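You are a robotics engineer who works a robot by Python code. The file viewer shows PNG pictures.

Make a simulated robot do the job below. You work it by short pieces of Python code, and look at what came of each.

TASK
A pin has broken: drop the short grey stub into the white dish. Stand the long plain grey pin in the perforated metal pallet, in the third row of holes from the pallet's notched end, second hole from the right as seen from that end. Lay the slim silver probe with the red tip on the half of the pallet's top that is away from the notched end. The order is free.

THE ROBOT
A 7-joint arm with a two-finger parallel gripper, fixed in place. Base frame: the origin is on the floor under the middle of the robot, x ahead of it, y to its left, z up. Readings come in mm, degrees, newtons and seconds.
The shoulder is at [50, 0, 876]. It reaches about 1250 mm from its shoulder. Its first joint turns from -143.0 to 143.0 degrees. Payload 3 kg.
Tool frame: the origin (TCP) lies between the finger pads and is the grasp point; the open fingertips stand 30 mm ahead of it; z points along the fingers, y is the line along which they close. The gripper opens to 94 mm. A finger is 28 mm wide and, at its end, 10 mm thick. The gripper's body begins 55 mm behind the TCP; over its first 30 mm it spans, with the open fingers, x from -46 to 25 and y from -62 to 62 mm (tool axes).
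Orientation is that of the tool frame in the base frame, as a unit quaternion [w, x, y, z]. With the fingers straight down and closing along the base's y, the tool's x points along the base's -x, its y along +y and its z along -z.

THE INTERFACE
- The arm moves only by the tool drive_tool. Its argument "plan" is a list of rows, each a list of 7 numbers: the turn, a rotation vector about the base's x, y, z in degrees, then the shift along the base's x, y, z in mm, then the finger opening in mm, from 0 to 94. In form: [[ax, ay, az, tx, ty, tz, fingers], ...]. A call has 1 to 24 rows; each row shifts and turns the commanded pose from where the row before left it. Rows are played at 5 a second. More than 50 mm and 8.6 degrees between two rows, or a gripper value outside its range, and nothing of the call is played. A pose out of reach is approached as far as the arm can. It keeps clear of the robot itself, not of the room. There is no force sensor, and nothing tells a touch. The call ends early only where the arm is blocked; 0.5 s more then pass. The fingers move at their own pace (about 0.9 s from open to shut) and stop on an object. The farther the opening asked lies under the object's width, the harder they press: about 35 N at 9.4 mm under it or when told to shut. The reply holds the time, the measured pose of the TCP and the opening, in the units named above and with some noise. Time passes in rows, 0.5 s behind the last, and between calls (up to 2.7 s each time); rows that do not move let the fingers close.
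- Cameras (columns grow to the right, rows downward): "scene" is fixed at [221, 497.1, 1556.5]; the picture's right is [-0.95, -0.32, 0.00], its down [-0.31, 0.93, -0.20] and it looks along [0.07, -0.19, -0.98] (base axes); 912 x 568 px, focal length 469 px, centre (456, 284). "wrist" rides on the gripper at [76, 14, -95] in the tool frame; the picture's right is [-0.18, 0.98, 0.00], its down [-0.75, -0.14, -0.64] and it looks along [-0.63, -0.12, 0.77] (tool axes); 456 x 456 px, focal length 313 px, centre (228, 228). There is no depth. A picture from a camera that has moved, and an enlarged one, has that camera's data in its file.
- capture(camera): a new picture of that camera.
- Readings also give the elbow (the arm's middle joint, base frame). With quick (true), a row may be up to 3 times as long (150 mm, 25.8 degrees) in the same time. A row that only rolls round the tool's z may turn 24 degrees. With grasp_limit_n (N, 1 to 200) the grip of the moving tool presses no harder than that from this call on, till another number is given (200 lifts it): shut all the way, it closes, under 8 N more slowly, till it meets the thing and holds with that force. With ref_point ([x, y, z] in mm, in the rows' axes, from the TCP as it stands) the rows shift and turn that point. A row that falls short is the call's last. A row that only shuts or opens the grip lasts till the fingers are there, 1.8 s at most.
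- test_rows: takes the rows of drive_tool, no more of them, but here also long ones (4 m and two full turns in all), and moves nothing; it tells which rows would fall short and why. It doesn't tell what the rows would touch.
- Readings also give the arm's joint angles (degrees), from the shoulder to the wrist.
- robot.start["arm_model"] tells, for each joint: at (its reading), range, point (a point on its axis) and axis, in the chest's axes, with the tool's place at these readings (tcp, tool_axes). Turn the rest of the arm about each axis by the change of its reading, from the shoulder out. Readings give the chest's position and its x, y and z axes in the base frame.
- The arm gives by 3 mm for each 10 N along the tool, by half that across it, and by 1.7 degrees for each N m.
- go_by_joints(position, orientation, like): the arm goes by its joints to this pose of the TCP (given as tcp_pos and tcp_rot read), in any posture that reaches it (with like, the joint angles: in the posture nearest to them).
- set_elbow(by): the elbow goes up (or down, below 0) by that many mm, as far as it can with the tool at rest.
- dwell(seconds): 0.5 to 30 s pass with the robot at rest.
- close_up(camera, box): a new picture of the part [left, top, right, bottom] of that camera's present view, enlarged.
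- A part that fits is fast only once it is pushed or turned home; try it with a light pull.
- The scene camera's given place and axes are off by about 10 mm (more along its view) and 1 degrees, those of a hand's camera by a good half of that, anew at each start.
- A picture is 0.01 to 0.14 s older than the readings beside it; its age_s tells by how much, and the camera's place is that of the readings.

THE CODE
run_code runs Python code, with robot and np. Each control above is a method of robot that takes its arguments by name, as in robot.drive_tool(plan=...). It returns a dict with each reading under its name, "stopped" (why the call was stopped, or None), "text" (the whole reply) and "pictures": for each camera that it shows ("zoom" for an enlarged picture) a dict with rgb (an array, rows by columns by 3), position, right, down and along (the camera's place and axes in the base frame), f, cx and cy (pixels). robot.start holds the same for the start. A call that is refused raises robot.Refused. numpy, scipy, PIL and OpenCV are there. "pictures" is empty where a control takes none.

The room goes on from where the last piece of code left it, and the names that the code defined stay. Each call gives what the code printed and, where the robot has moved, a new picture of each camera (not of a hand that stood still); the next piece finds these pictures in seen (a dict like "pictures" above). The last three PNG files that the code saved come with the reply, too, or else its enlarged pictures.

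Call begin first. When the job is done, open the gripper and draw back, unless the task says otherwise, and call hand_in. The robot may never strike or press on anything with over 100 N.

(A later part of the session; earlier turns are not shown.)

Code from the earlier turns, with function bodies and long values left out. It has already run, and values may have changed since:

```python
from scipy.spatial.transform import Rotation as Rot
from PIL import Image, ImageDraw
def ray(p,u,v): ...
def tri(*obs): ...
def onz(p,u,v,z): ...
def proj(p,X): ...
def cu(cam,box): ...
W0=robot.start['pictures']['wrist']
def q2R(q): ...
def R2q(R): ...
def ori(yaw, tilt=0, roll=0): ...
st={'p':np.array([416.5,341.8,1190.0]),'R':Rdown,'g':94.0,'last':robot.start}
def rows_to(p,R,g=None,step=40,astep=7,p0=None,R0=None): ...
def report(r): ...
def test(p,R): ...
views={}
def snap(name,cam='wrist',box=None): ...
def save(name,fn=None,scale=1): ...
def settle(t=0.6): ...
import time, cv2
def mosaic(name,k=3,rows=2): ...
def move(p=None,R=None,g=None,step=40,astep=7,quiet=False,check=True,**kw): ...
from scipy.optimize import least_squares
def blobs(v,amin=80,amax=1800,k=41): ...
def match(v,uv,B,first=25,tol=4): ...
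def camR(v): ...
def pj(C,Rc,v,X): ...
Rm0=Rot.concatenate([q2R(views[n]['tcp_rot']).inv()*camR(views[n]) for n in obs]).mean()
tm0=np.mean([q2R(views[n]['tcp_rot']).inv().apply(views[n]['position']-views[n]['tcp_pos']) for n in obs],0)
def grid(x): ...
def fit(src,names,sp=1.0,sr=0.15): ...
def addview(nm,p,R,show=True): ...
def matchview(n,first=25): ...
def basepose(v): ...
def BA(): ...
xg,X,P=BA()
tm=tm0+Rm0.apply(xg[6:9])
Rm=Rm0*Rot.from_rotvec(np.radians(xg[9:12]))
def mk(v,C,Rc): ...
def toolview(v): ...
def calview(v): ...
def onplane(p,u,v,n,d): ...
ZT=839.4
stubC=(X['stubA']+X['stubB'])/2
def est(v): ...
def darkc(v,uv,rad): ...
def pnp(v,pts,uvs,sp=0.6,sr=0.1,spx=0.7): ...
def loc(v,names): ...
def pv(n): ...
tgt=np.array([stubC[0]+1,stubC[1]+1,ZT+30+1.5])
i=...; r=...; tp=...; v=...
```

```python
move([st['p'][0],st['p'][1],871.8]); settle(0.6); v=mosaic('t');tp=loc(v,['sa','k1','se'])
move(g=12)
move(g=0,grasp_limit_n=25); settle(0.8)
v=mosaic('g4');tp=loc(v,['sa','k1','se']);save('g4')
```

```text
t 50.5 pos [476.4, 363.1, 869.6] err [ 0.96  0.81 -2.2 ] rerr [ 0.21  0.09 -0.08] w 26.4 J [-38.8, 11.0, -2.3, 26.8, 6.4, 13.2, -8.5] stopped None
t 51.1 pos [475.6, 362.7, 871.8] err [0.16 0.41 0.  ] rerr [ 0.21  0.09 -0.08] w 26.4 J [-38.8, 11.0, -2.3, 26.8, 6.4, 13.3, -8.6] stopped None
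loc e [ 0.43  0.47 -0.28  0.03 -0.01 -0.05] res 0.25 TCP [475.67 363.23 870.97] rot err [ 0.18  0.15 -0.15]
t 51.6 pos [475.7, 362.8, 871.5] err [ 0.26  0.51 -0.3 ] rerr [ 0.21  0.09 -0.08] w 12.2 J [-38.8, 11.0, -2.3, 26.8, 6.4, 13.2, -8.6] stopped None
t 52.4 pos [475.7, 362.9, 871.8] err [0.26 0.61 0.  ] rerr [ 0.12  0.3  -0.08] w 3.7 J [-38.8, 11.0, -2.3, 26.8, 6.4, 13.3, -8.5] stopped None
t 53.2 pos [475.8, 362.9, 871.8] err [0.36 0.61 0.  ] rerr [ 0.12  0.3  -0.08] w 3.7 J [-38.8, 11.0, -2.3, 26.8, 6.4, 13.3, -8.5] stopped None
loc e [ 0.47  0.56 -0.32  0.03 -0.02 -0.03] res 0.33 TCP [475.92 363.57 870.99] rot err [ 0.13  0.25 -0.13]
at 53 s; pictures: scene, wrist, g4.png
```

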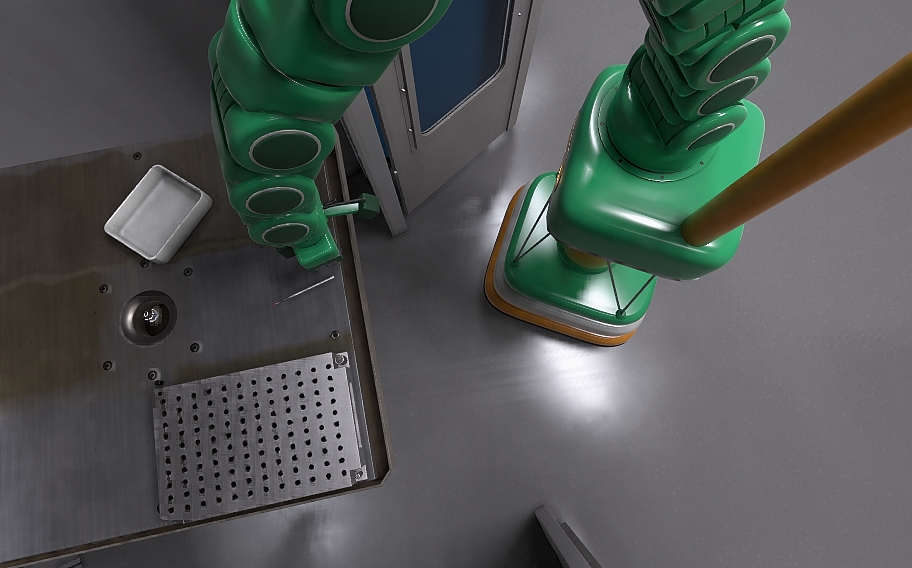

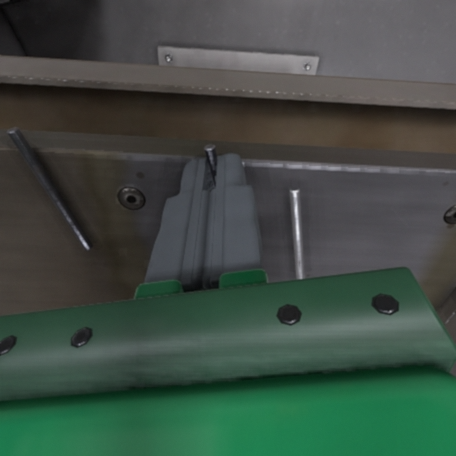

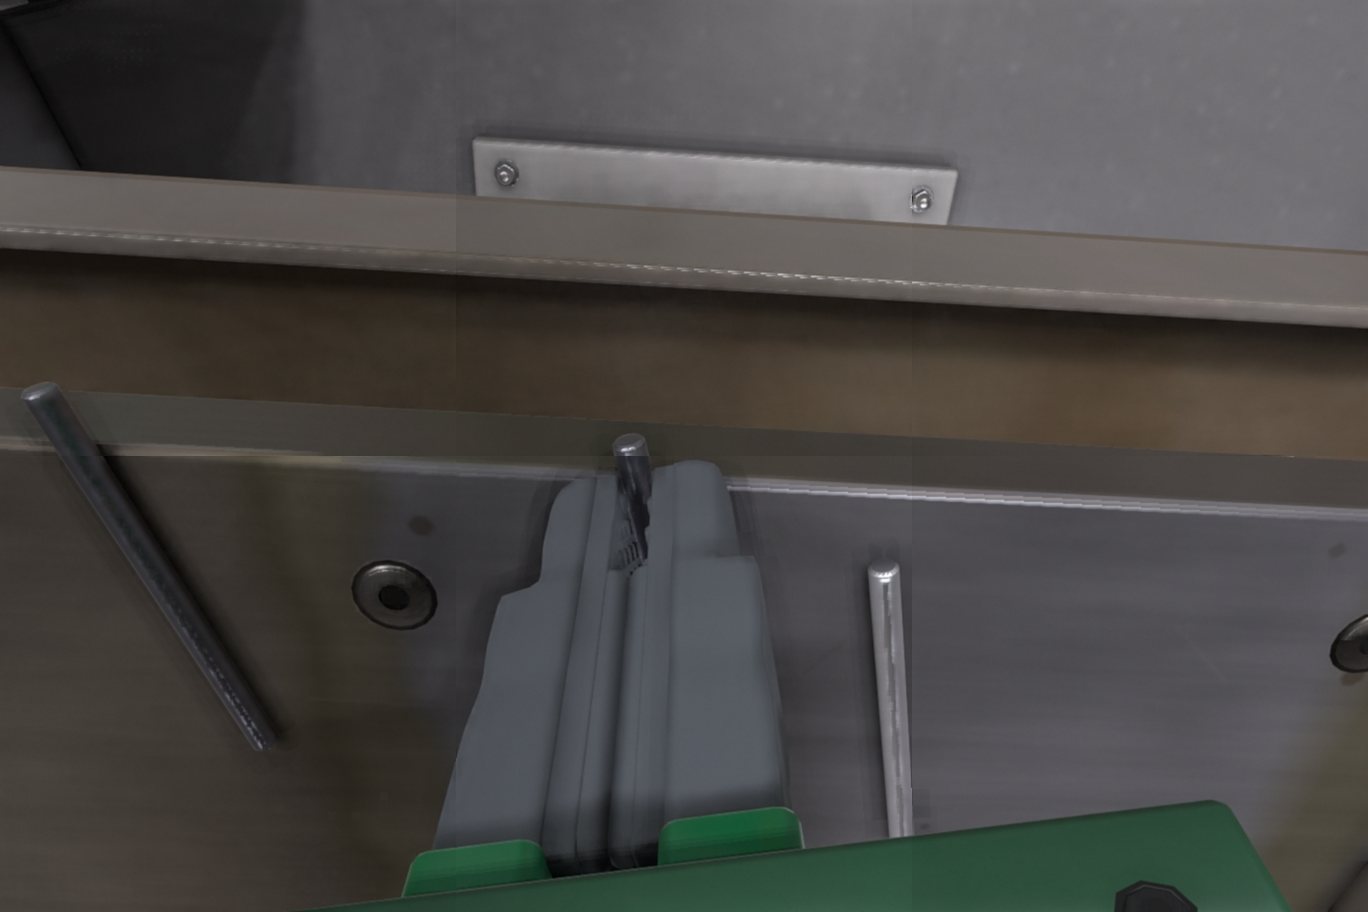

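```python
move(st['p']+[0,0,12],step=4)
snap('z',box=[160,110,270,220]);save('z','lift.png',2)
snap('sd',cam='scene',box=[70,150,250,275]);save('sd')
W0c=dict(W0,cam='wrist',tcp_pos=np.array(robot.start['tcp_pos']),tcp_rot=np.array(robot.start['tcp_rot']))
im=Image.fromarray(W0['rgb']).crop((235,200,345,285)).resize((880,680),Image.BICUBIC);im.save('w0d.png')
```

```text
t 54.2 pos [475.0, 362.7, 883.7] err [-0.44  0.41 -0.1 ] rerr [ 0.21  0.09 -0.08] w 3.7 J [-38.7, 10.7, -2.3, 26.7, 6.4, 13.8, -8.5] stopped None
at 54 s; pictures: scene, wrist, lift.png, sd.png, w0d.png
```

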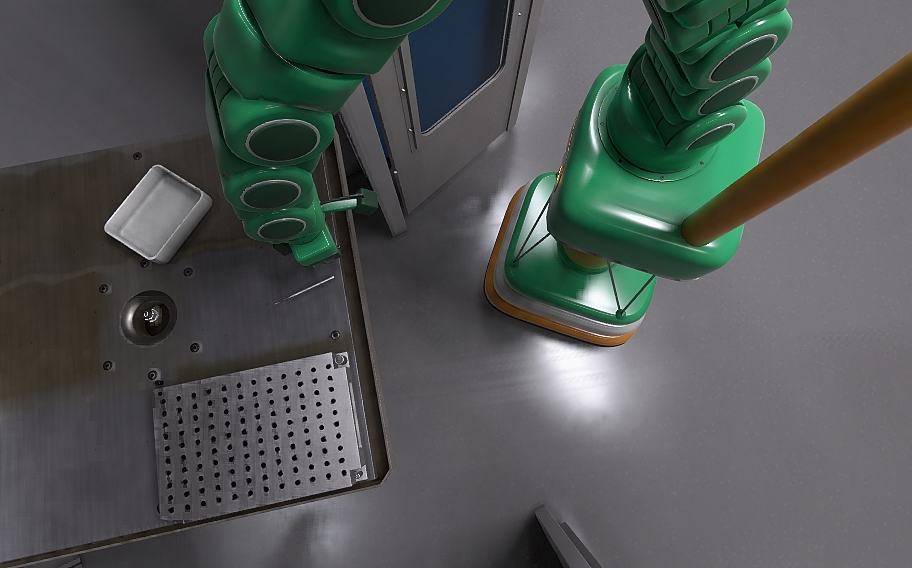

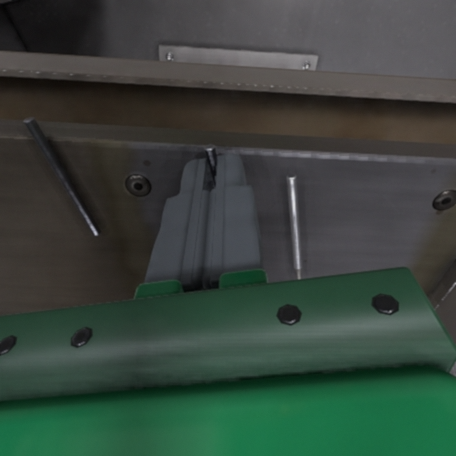

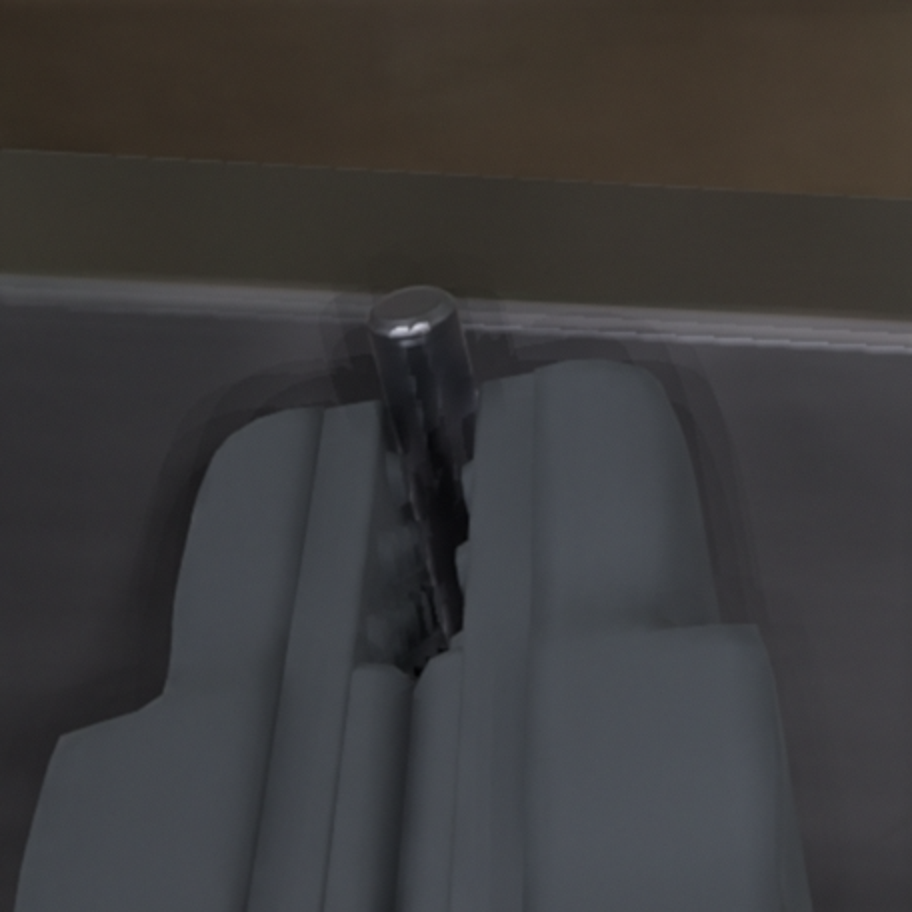

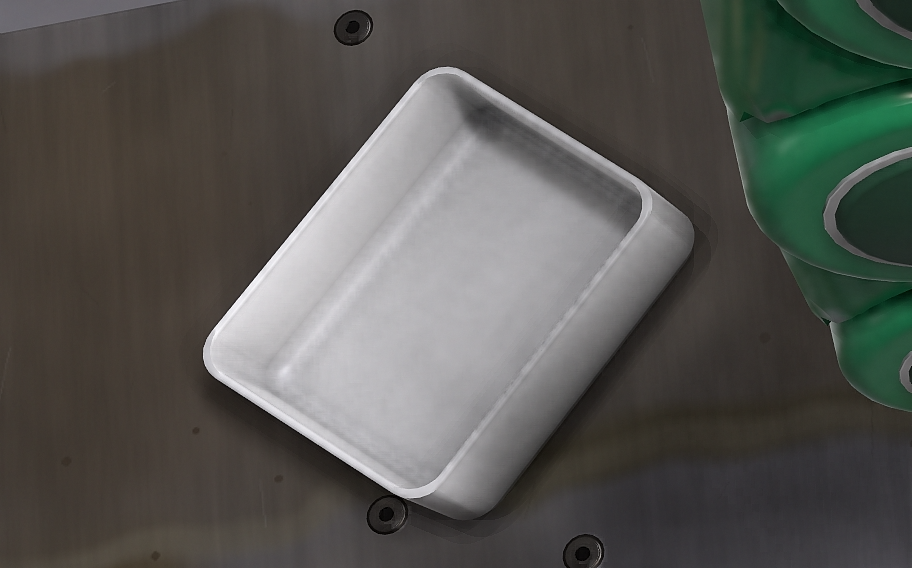

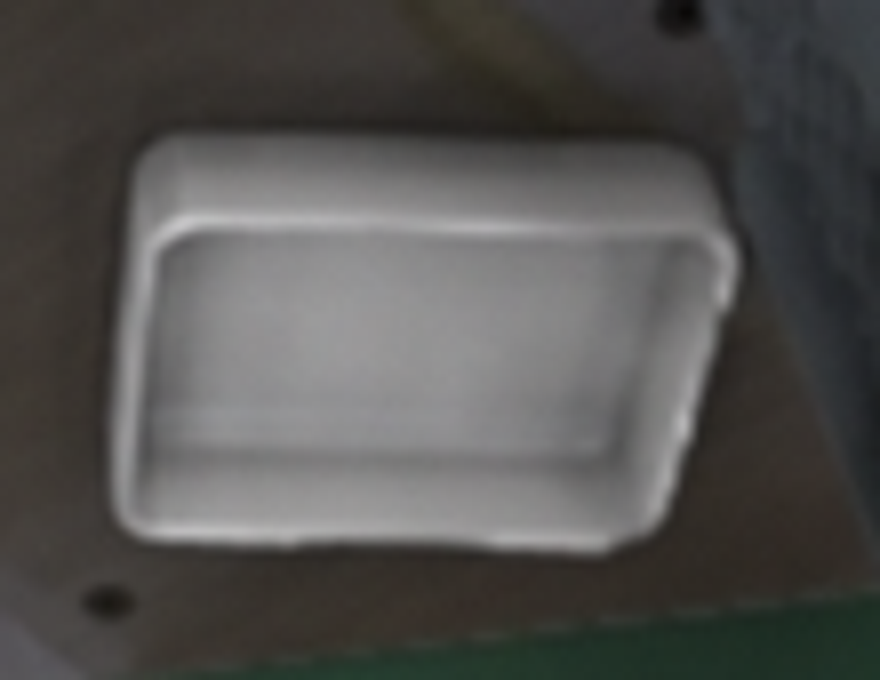

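```python
sd=calview(views['sd']);w0=calview(W0c)
print(tri((sd,646,195),(pv('m2'),30,480),(pv('m10'),57,406),(w0,235+165/8,200+232/8)))
print(tri((sd,437,71),(pv('m10'),20,512),(w0,235+130/8,200+527/8)))
zr=877
cs=[onz(sd,*uv,zr) for uv in [(646,195),(437,71),(208,360),(420,493)]]
print(np.array(cs),np.mean(cs,0))
print(onz(sd,694,235,ZT),onz(sd,478,519,ZT))
dishC=np.mean(cs,0)
print(test([dishC[0],dishC[1],950],ori(45)),test([dishC[0],dishC[1],885],ori(45)),test([dishC[0],dishC[1],885],ori(15)))
```

```text
(array([688.99, 343.87, 873.79]), [1.16, 0.1, 0.27, 1.35])
(array([779.  , 324.21, 872.15]), [0.83, 0.44, 0.45])
[[688.04 343.92 877.  ]
 [775.6  326.04 877.  ]
 [800.15 444.58 877.  ]
 [712.58 462.82 877.  ]] [744.09 394.34 877.  ]
[691.2  343.92 839.4 ] [716.69 463.05 839.4 ]
every row is in reach every row is in reach every row is in reach
at 54 s; pictures: scene, wrist
```

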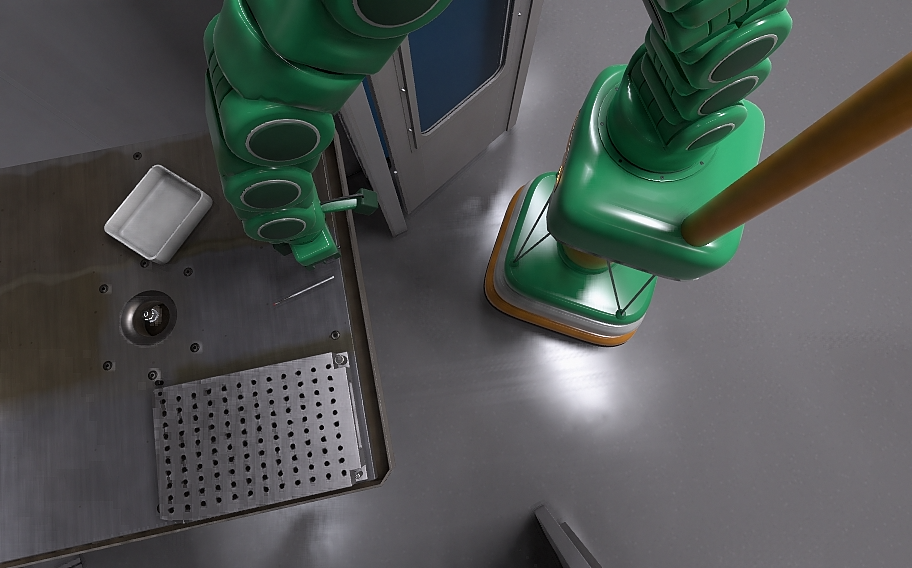

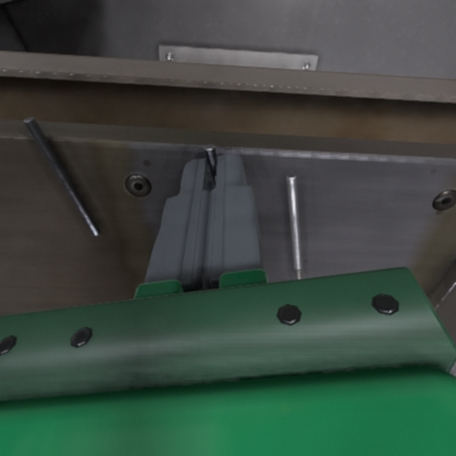

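```python
move([st['p'][0],st['p'][1],945],step=20)
move([746,394,945],ori(30),step=25); settle(0.6)
v=mosaic('d1');save('d1')
```

```text
t 55.5 pos [475.0, 363.5, 943.6] err [-0.44  1.21 -1.4 ] rerr [ 0.12  0.3  -0.08] w 3.7 J [-38.4, 9.1, -2.6, 25.6, 6.3, 16.8, -8.2] stopped None
t 58.2 pos [748.3, 396.3, 944.7] err [ 2.3  2.3 -0.3] rerr [0.22 0.06 0.13] w 3.7 J [-26.7, 21.0, -1.8, 7.3, 1.8, 29.1, -0.1] stopped None
t 58.8 pos [748.0, 396.5, 944.5] err [ 2.   2.5 -0.5] rerr [0.22 0.06 0.13] w 3.7 J [-26.8, 21.0, -1.8, 7.3, 1.8, 29.1, -0.2] stopped None
at 59 s; pictures: scene, wrist, d1.png
```

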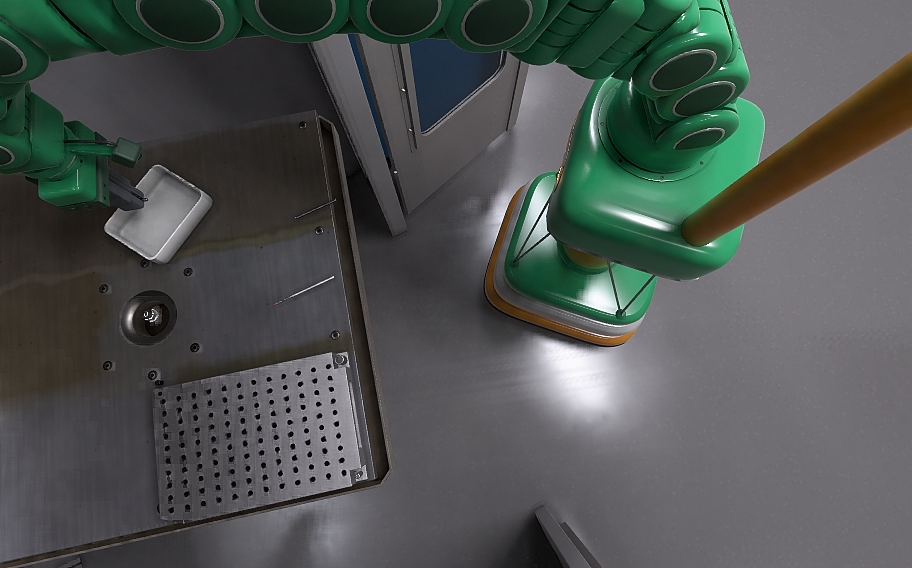

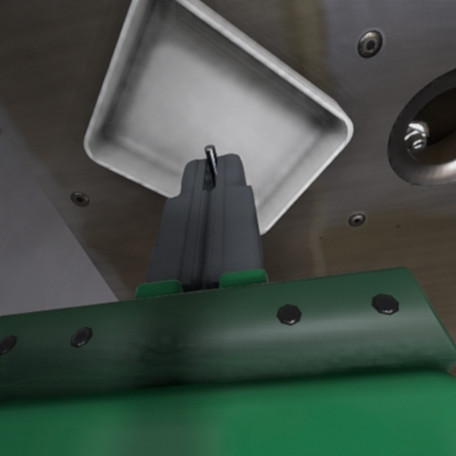

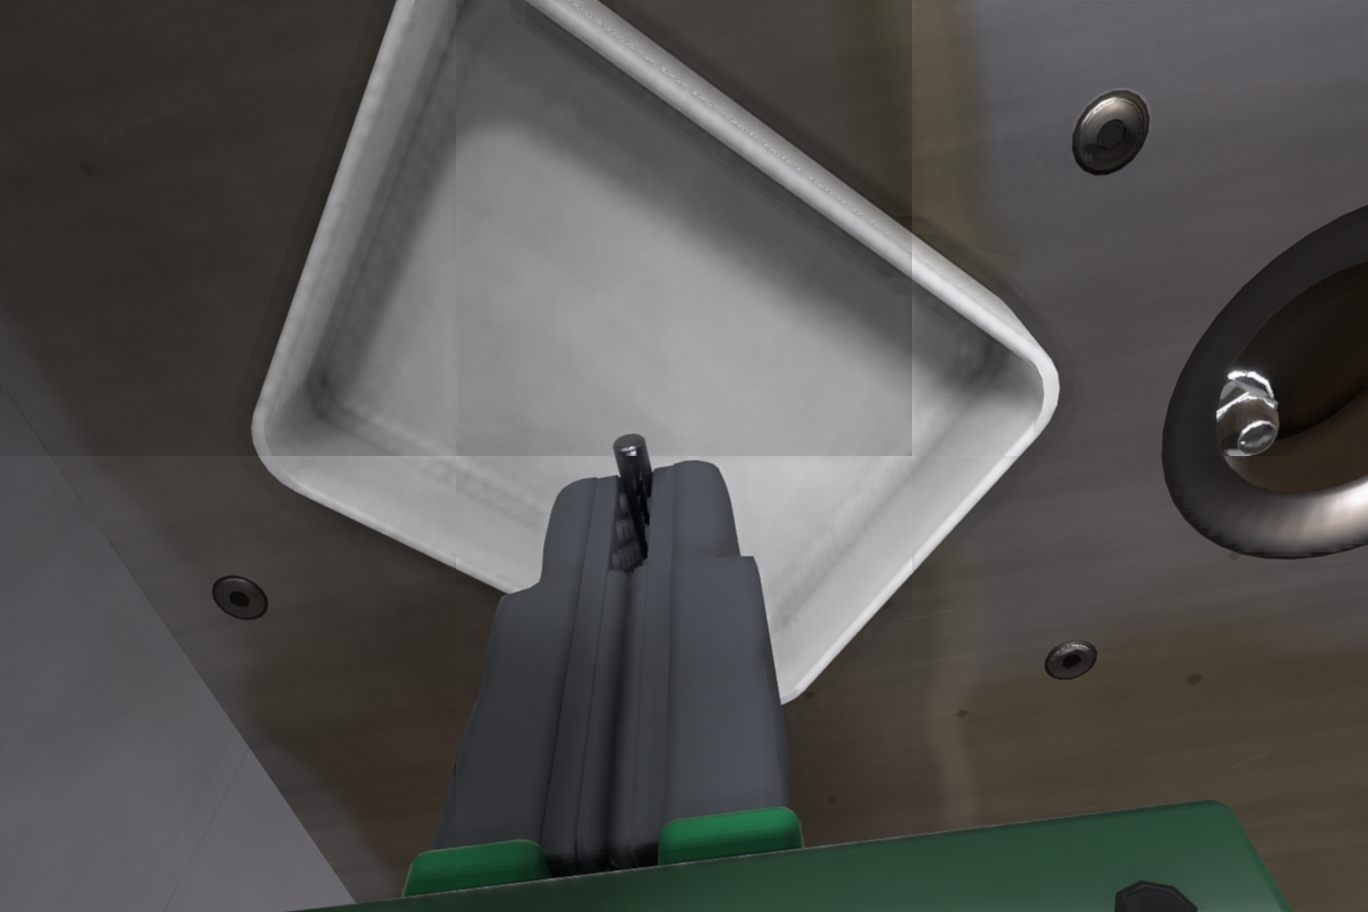

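```python
move([745,392,880],step=12); settle(0.5)
move(g=20); settle(0.6)
move([745,392,950],step=20); settle(0.5)
v=mosaic('d2');save('d2')
```

```text
t 60.5 pos [745.9, 393.7, 879.8] err [ 0.9  1.7 -0.2] rerr [0.22 0.06 0.13] w 3.7 J [-26.4, 21.7, -2.1, 9.1, 2.0, 26.1, -0.3] stopped None
t 61.0 pos [746.0, 393.8, 879.3] err [ 1.   1.8 -0.7] rerr [0.22 0.06 0.13] w 3.7 J [-26.4, 21.7, -2.1, 9.1, 2.0, 26.1, -0.3] stopped None
t 61.5 pos [747.2, 393.0, 879.2] err [ 2.2  1.  -0.8] rerr [0.22 0.06 0.13] w 19.5 J [-26.4, 21.7, -2.1, 9.1, 2.0, 26.1, -0.3] stopped None
t 62.1 pos [747.1, 393.0, 879.2] err [ 2.1  1.  -0.8] rerr [0.22 0.06 0.13] w 19.5 J [-26.4, 21.7, -2.1, 9.1, 2.0, 26.1, -0.3] stopped None
t 63.4 pos [744.4, 393.0, 950.4] err [-0.6  1.   0.4] rerr [0.22 0.06 0.13] w 19.5 J [-26.3, 20.7, -2.2, 7.6, 2.2, 29.1, -0.1] stopped None
t 63.9 pos [744.5, 392.9, 949.9] err [-0.5  0.9 -0.1] rerr [0.22 0.06 0.13] w 19.5 J [-26.3, 20.7, -2.2, 7.6, 2.2, 29.1, -0.1] stopped None
at 64 s; pictures: scene, wrist, d2.png
```

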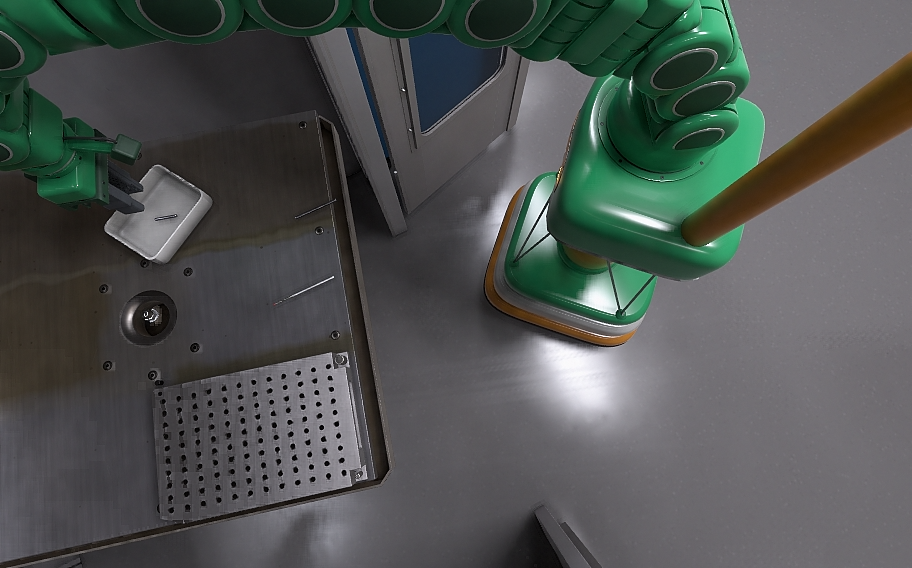

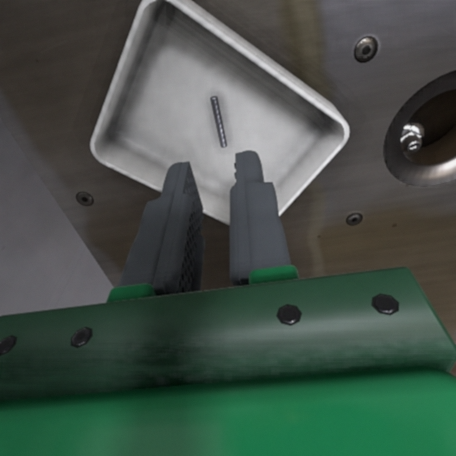

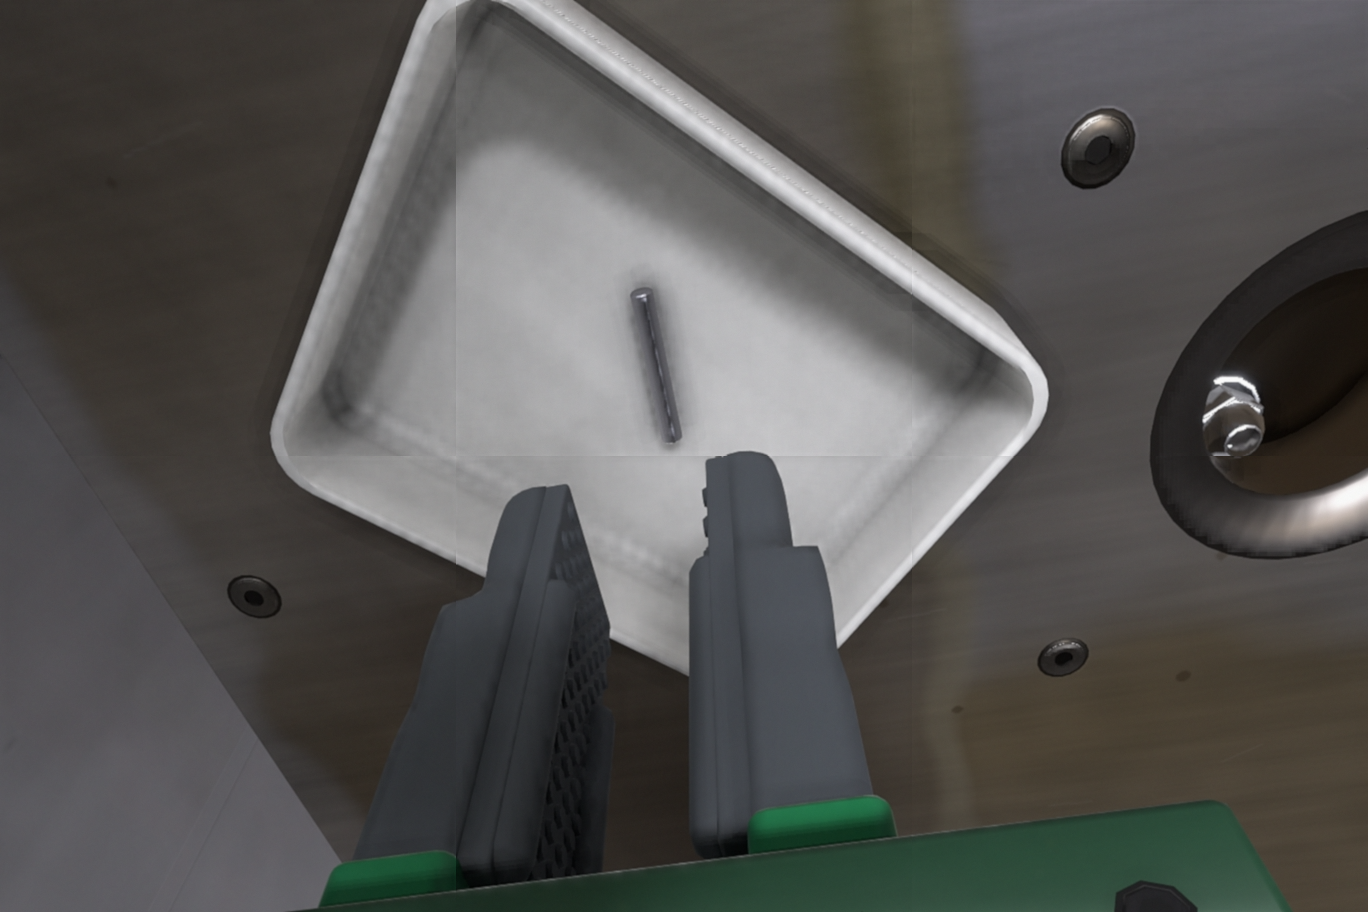

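```python
u45=np.array([np.cos(np.radians(45.08)),np.sin(np.radians(45.08)),0])
pg=X['pend']+37*u45
move([pg[0],pg[1],950],ori(45),g=24,step=30)
move([pg[0],pg[1],ZT+30+14],step=15); settle(0.8)
v=mosaic('p1');save('p1');cv=calview(v)
for k in ('pend','tip','sa','k1','se','k2','sb','sd','sc'): print(k,proj(cv,X[k]))
```

```text
t 66.2 pos [482.9, 425.7, 947.8] err [-1.11  2.85 -2.2 ] rerr [0.12 0.3  0.03] w 23.7 J [-40.3, 10.9, -4.3, 22.8, 9.0, 18.8, -5.1] stopped None
t 67.7 pos [485.9, 424.3, 882.3] err [ 1.89  1.45 -1.1 ] rerr [0.27 0.24 0.03] w 23.7 J [-40.6, 12.5, -4.1, 23.8, 9.2, 15.8, -5.8] stopped None
t 68.5 pos [484.8, 423.5, 882.3] err [ 0.79  0.65 -1.1 ] rerr [0.27 0.24 0.03] w 23.7 J [-40.6, 12.4, -4.1, 23.9, 9.2, 15.8, -5.7] stopped None
pend [605.54 283.34]
tip [717.22 765.5 ]
sa [ 72.81 225.37]
k1 [ 62.29 323.69]
se [1118.1   265.72]
k2 [1177.36  390.68]
sb [264.66 769.9 ]
sd [295.32 699.74]
sc [696.37 793.14]
at 68 s; pictures: scene, wrist, p1.png
```

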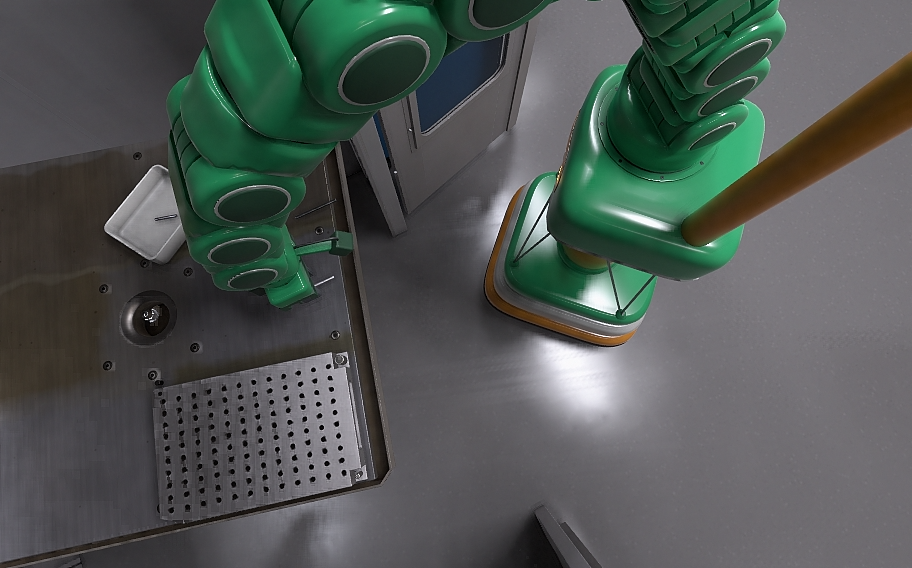

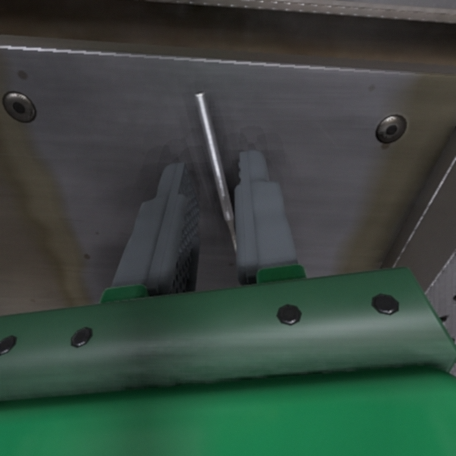

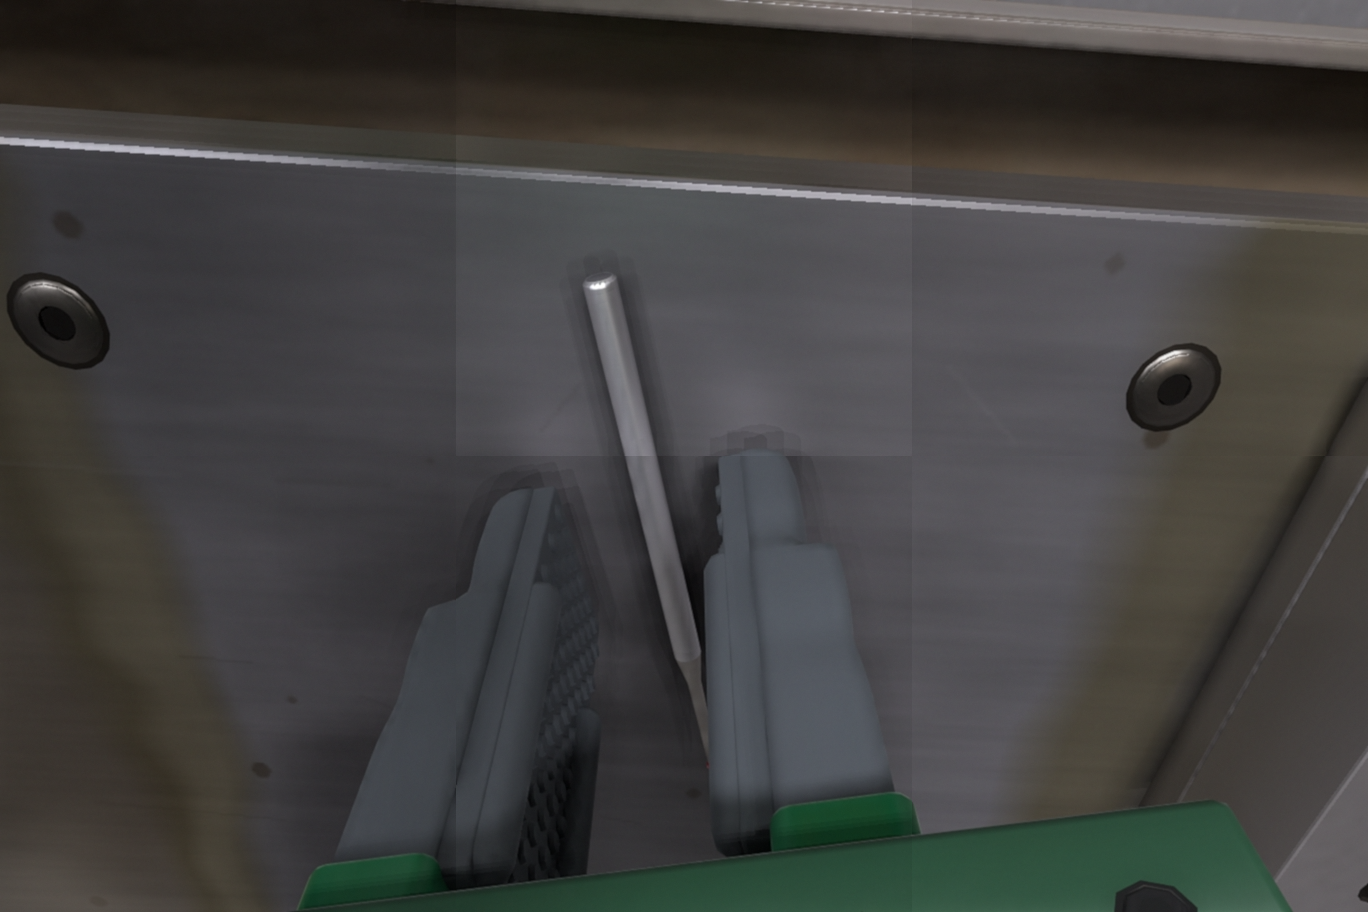

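```python
L=['sa','k1','se','k2','sb']
tp=loc(views['p1'],L)
ZC=869.95
for dz in (4,1.6,0.7,0.7):
    tgt=np.array([pg[0],pg[1],ZC+dz])
    d=tgt-tp
    if dz<1 and abs(d[2])<0.3: break
    move(st['p']+d*[0.7,0.7,1],step=3,quiet=True); settle(0.7)
    v=mosaic('p2');tp=loc(v,L);print('  off',tp-tgt)
save('p2')
```

```text
loc e [-0.13  0.46 -0.18  0.05  0.03 -0.04] res 0.79 TCP [485.25 423.71 881.95] rot err [0.19 0.28 0.07]
t 70.0 pos [483.6, 422.6, 874.2] err [ 0.46  0.35 -1.2 ] rerr [0.27 0.24 0.03] w 23.7 J [-40.8, 12.6, -4.0, 24.0, 9.3, 15.4, -5.8] stopped None
loc e [ 0.12  0.23 -0.3   0.02 -0.01 -0.02] res 0.68 TCP [483.76 423.14 874.08] rot err [0.22 0.3  0.08]
  off [-0.25  0.29  0.13]
t 71.2 pos [483.2, 423.3, 871.5] err [-0.11  1.26 -1.37] rerr [0.27 0.24 0.03] w 23.7 J [-40.8, 12.7, -4.0, 24.1, 9.3, 15.3, -5.8] stopped None
loc e [ 0.66 -0.23 -0.08 -0.04 -0.03  0.04] res 12.81 TCP [483.79 423.47 871.61] rot err [0.17 0.21 0.1 ]
  off [-0.22  0.61  0.06]
t 72.4 pos [483.2, 423.3, 870.9] err [-0.27  1.69 -1.01] rerr [0.27 0.24 0.03] w 23.7 J [-40.8, 12.7, -4.0, 24.1, 9.3, 15.3, -5.8] stopped None
loc e [ 0.56 -0.2   0.03 -0.04 -0.03  0.08] res 12.74 TCP [483.72 423.53 871.17] rot err [0.17 0.21 0.14]
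  off [-0.29  0.68  0.52]
t 73.4 pos [482.9, 421.9, 873.2] err [-0.77  0.76  1.8 ] rerr [0.27 0.24 0.03] w 23.7 J [-40.7, 12.7, -4.0, 24.1, 9.2, 15.3, -5.8] stopped None
loc e [ 0.69  0.51 -0.93  0.02 -0.    0.02] res 1.13 TCP [483.92 422.85 871.49] rot err [0.24 0.27 0.08]
  off [-0.09  0.    0.84]
at 73 s; pictures: scene, wrist, p2.png
```

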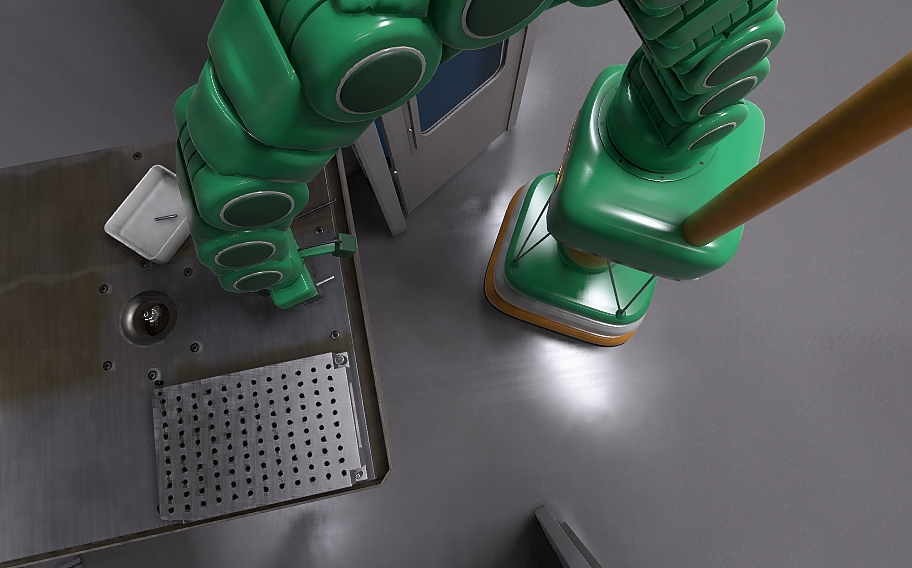

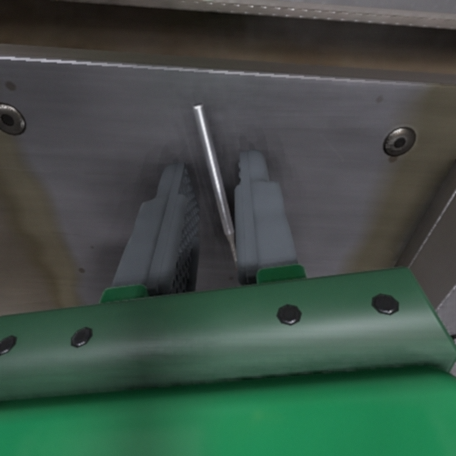

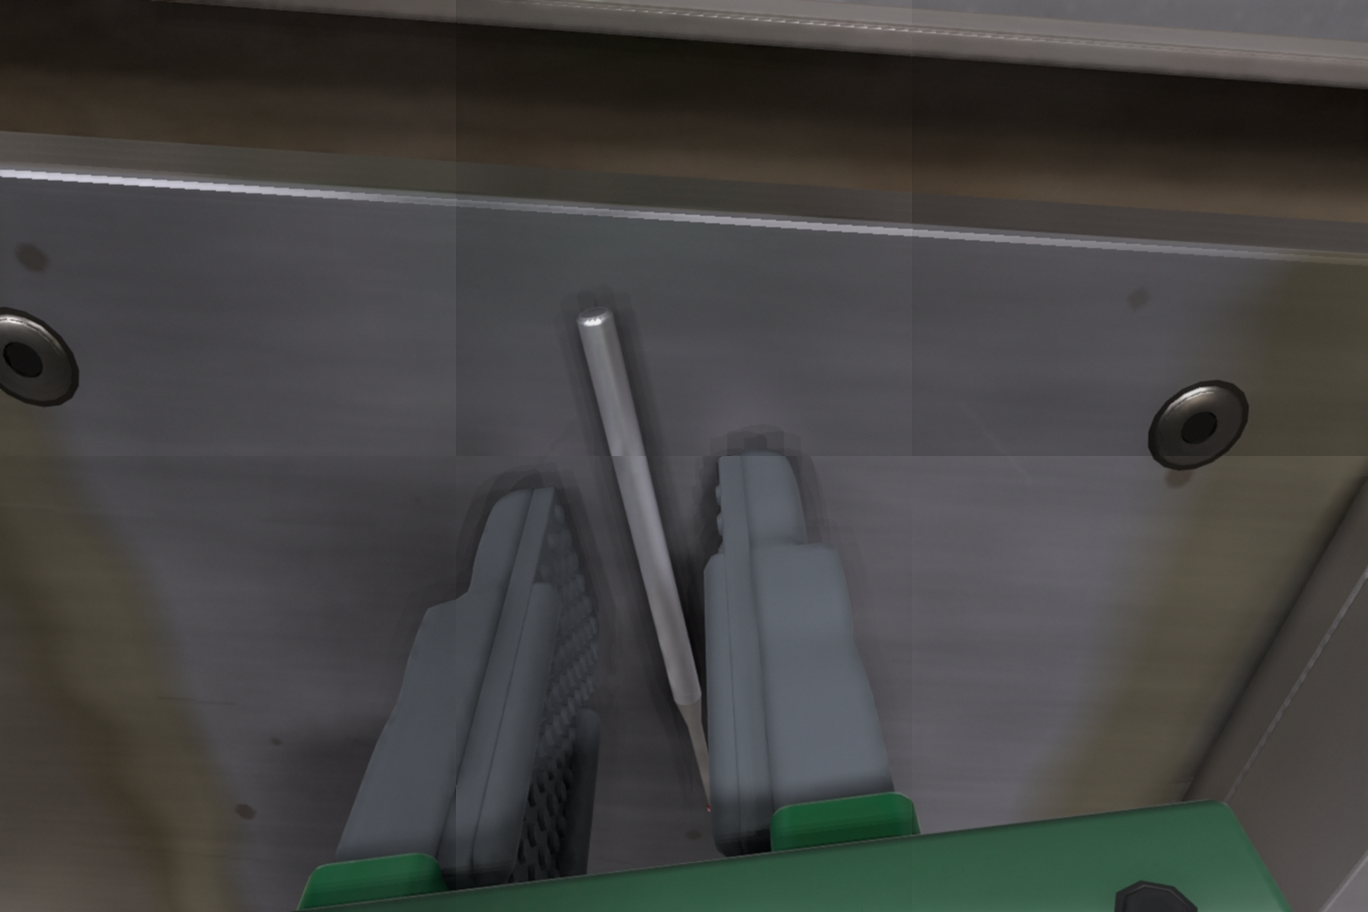

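```python
L=['sa','se','k2','sb']
move(st['p']+[0,0,-0.9],quiet=True); settle(0.7); v=mosaic('p3');tp=loc(v,L)
if tp[2]>ZC+1.1:
    move(st['p']+[0,0,-0.7],quiet=True); settle(0.7); v=mosaic('p3');tp=loc(v,L)
move(g=10); move(g=0); settle(0.7); v=mosaic('p4');tp_grasp=loc(v,L)
move(st['p']+[0,0,12],step=4); settle(0.5)
v=mosaic('p5');save('p5')
```

```text
t 74.5 pos [482.9, 421.8, 870.2] err [-0.77  0.66 -0.3 ] rerr [0.27 0.24 0.03] w 23.7 J [-40.7, 12.7, -4.0, 24.1, 9.2, 15.2, -5.8] stopped None
loc e [ 1.27  0.14  0.27 -0.   -0.03 -0.  ] res 0.58 TCP [484.22 422.46 870.52] rot err [0.19 0.26 0.09]
t 75.3 pos [483.0, 421.8, 869.7] err [-0.67  0.66 -0.8 ] rerr [0.12 0.3  0.03] w 8.9 J [-40.7, 12.7, -4.0, 24.1, 9.2, 15.2, -5.8] stopped None
t 76.3 pos [483.2, 422.2, 870.2] err [-0.47  1.06 -0.3 ] rerr [0.12 0.3  0.03] w 4.0 J [-40.7, 12.7, -4.0, 24.1, 9.2, 15.3, -5.8] stopped None
t 77.0 pos [483.2, 422.2, 870.2] err [-0.47  1.06 -0.3 ] rerr [0.12 0.3  0.03] w 4.0 J [-40.7, 12.7, -4.0, 24.1, 9.2, 15.2, -5.8] stopped None
loc e [ 1.26  0.12  0.24  0.   -0.04 -0.02] res 0.61 TCP [484.53 422.9  870.51] rot err [0.14 0.28 0.07]
t 77.9 pos [483.1, 421.3, 882.6] err [-0.57  0.16  0.1 ] rerr [0.27 0.24 0.03] w 4.0 J [-40.7, 12.4, -4.1, 23.9, 9.2, 15.7, -5.7] stopped None
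t 78.4 pos [483.0, 421.2, 882.3] err [-0.67  0.06 -0.2 ] rerr [0.12 0.3  0.03] w 4.0 J [-40.7, 12.4, -4.1, 23.9, 9.2, 15.7, -5.7] stopped None
at 78 s; pictures: scene, wrist, p5.png
```

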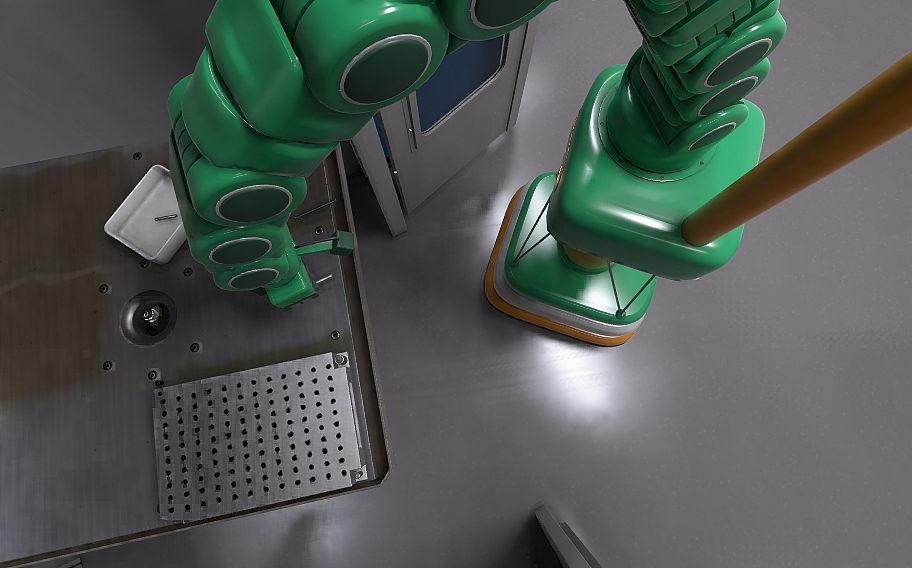

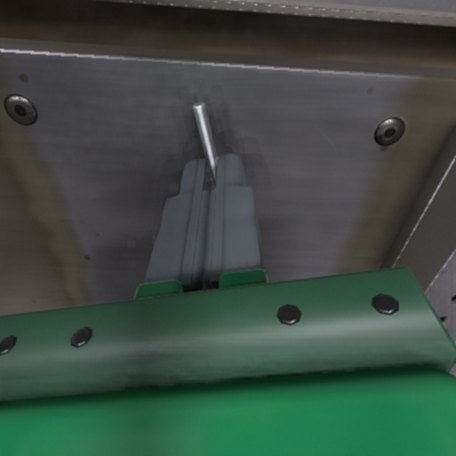

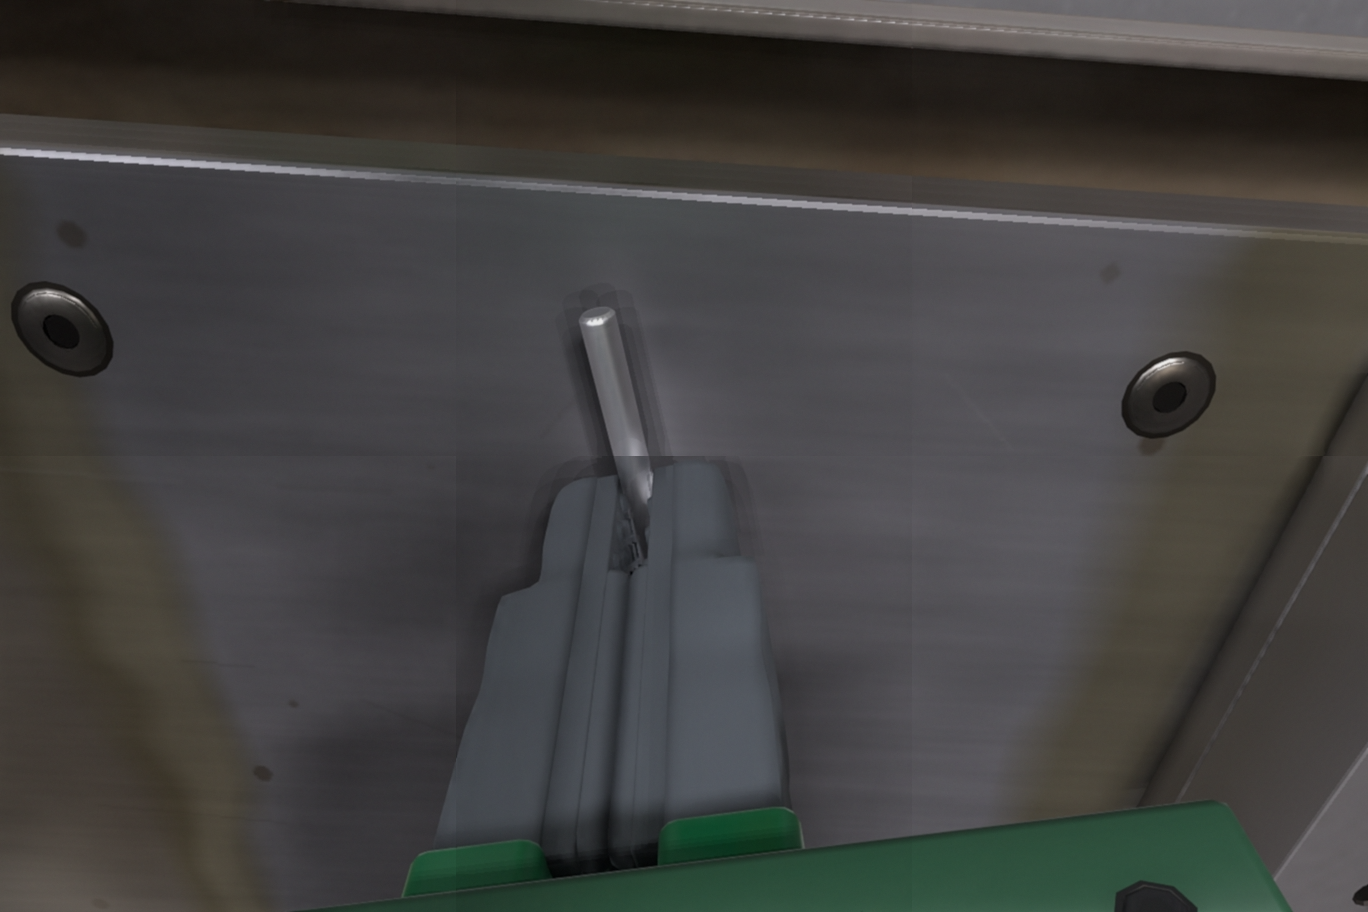

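```python
G=grid(xg);ga=np.radians(xg[3]);ea=np.array([np.cos(ga),np.sin(ga),0]);eb=np.array([-np.sin(ga),np.cos(ga),0]);ZP=xg[2]
def locg(v,k=81,amax=9000,verbose=True):
    B=blobs(v,100,amax,k);cv=calview(v);uv=pj(cv['position'],camR(cv),v,G)
    front=(G-cv['position'])@cv['along']>20
    for tol in (18,6,3):
        D=np.linalg.norm(uv[:,None]-B[None,:,:2],axis=2);j=D.argmin(1);ok=(D.min(1)<tol)&front
        e,r=pnp(v,G[ok],B[j[ok],:2],spx=1.0);uv=pj(v['C'],v['Rc'],v,G)
    if verbose: print('locg n',ok.sum(),'e',e,'res',round(r,2),'TCP',v['tp'],'rot err',np.degrees((v['tR']*st['R'].inv()).as_rotvec()))
    return v['tp']
pp=xg[:3]+166*ea+3.5*xg[5]*eb
print(pp,test([pp[0],pp[1],950],ori(31)),test([pp[0],pp[1],910],ori(31)))
move([st['p'][0],st['p'][1],950],step=20)
move([pp[0],pp[1],950],ori(31),step=25)
move([pp[0],pp[1],ZP+31+12],step=10); settle(0.8)
v=mosaic('q1');tp=locg(v);save('q1')
```

```text
[517.12 657.38 879.5 ] every row is in reach every row is in reach
t 79.6 pos [482.1, 422.4, 950.3] err [-1.57  1.26  0.3 ] rerr [0.08 0.41 0.03] w 4.0 J [-40.2, 10.7, -4.3, 22.9, 9.1, 18.8, -5.3] stopped None
t 82.0 pos [515.8, 659.9, 949.2] err [-1.32  2.52 -0.8 ] rerr [-0.2  0.3  0.1] w 4.0 J [-40.2, 22.0, -9.6, 5.1, 7.8, 30.9, 27.1] stopped None
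t 83.0 pos [517.4, 659.3, 921.1] err [ 0.28  1.92 -1.4 ] rerr [-0.2  0.3  0.1] w 4.0 J [-40.0, 22.1, -9.9, 6.0, 8.0, 29.5, 26.9] stopped None
t 83.8 pos [517.6, 659.6, 921.5] err [ 0.48  2.22 -1.  ] rerr [-0.2  0.3  0.1] w 4.0 J [-40.0, 22.1, -9.9, 6.0, 7.9, 29.5, 26.9] stopped None
locg n 51 e [-0.88  0.02  0.5  -0.01 -0.02  0.  ] res 2.39 TCP [516.67 659.76 921.84] rot err [-0.13  0.2   0.18]
at 84 s; pictures: scene, wrist, q1.png
```

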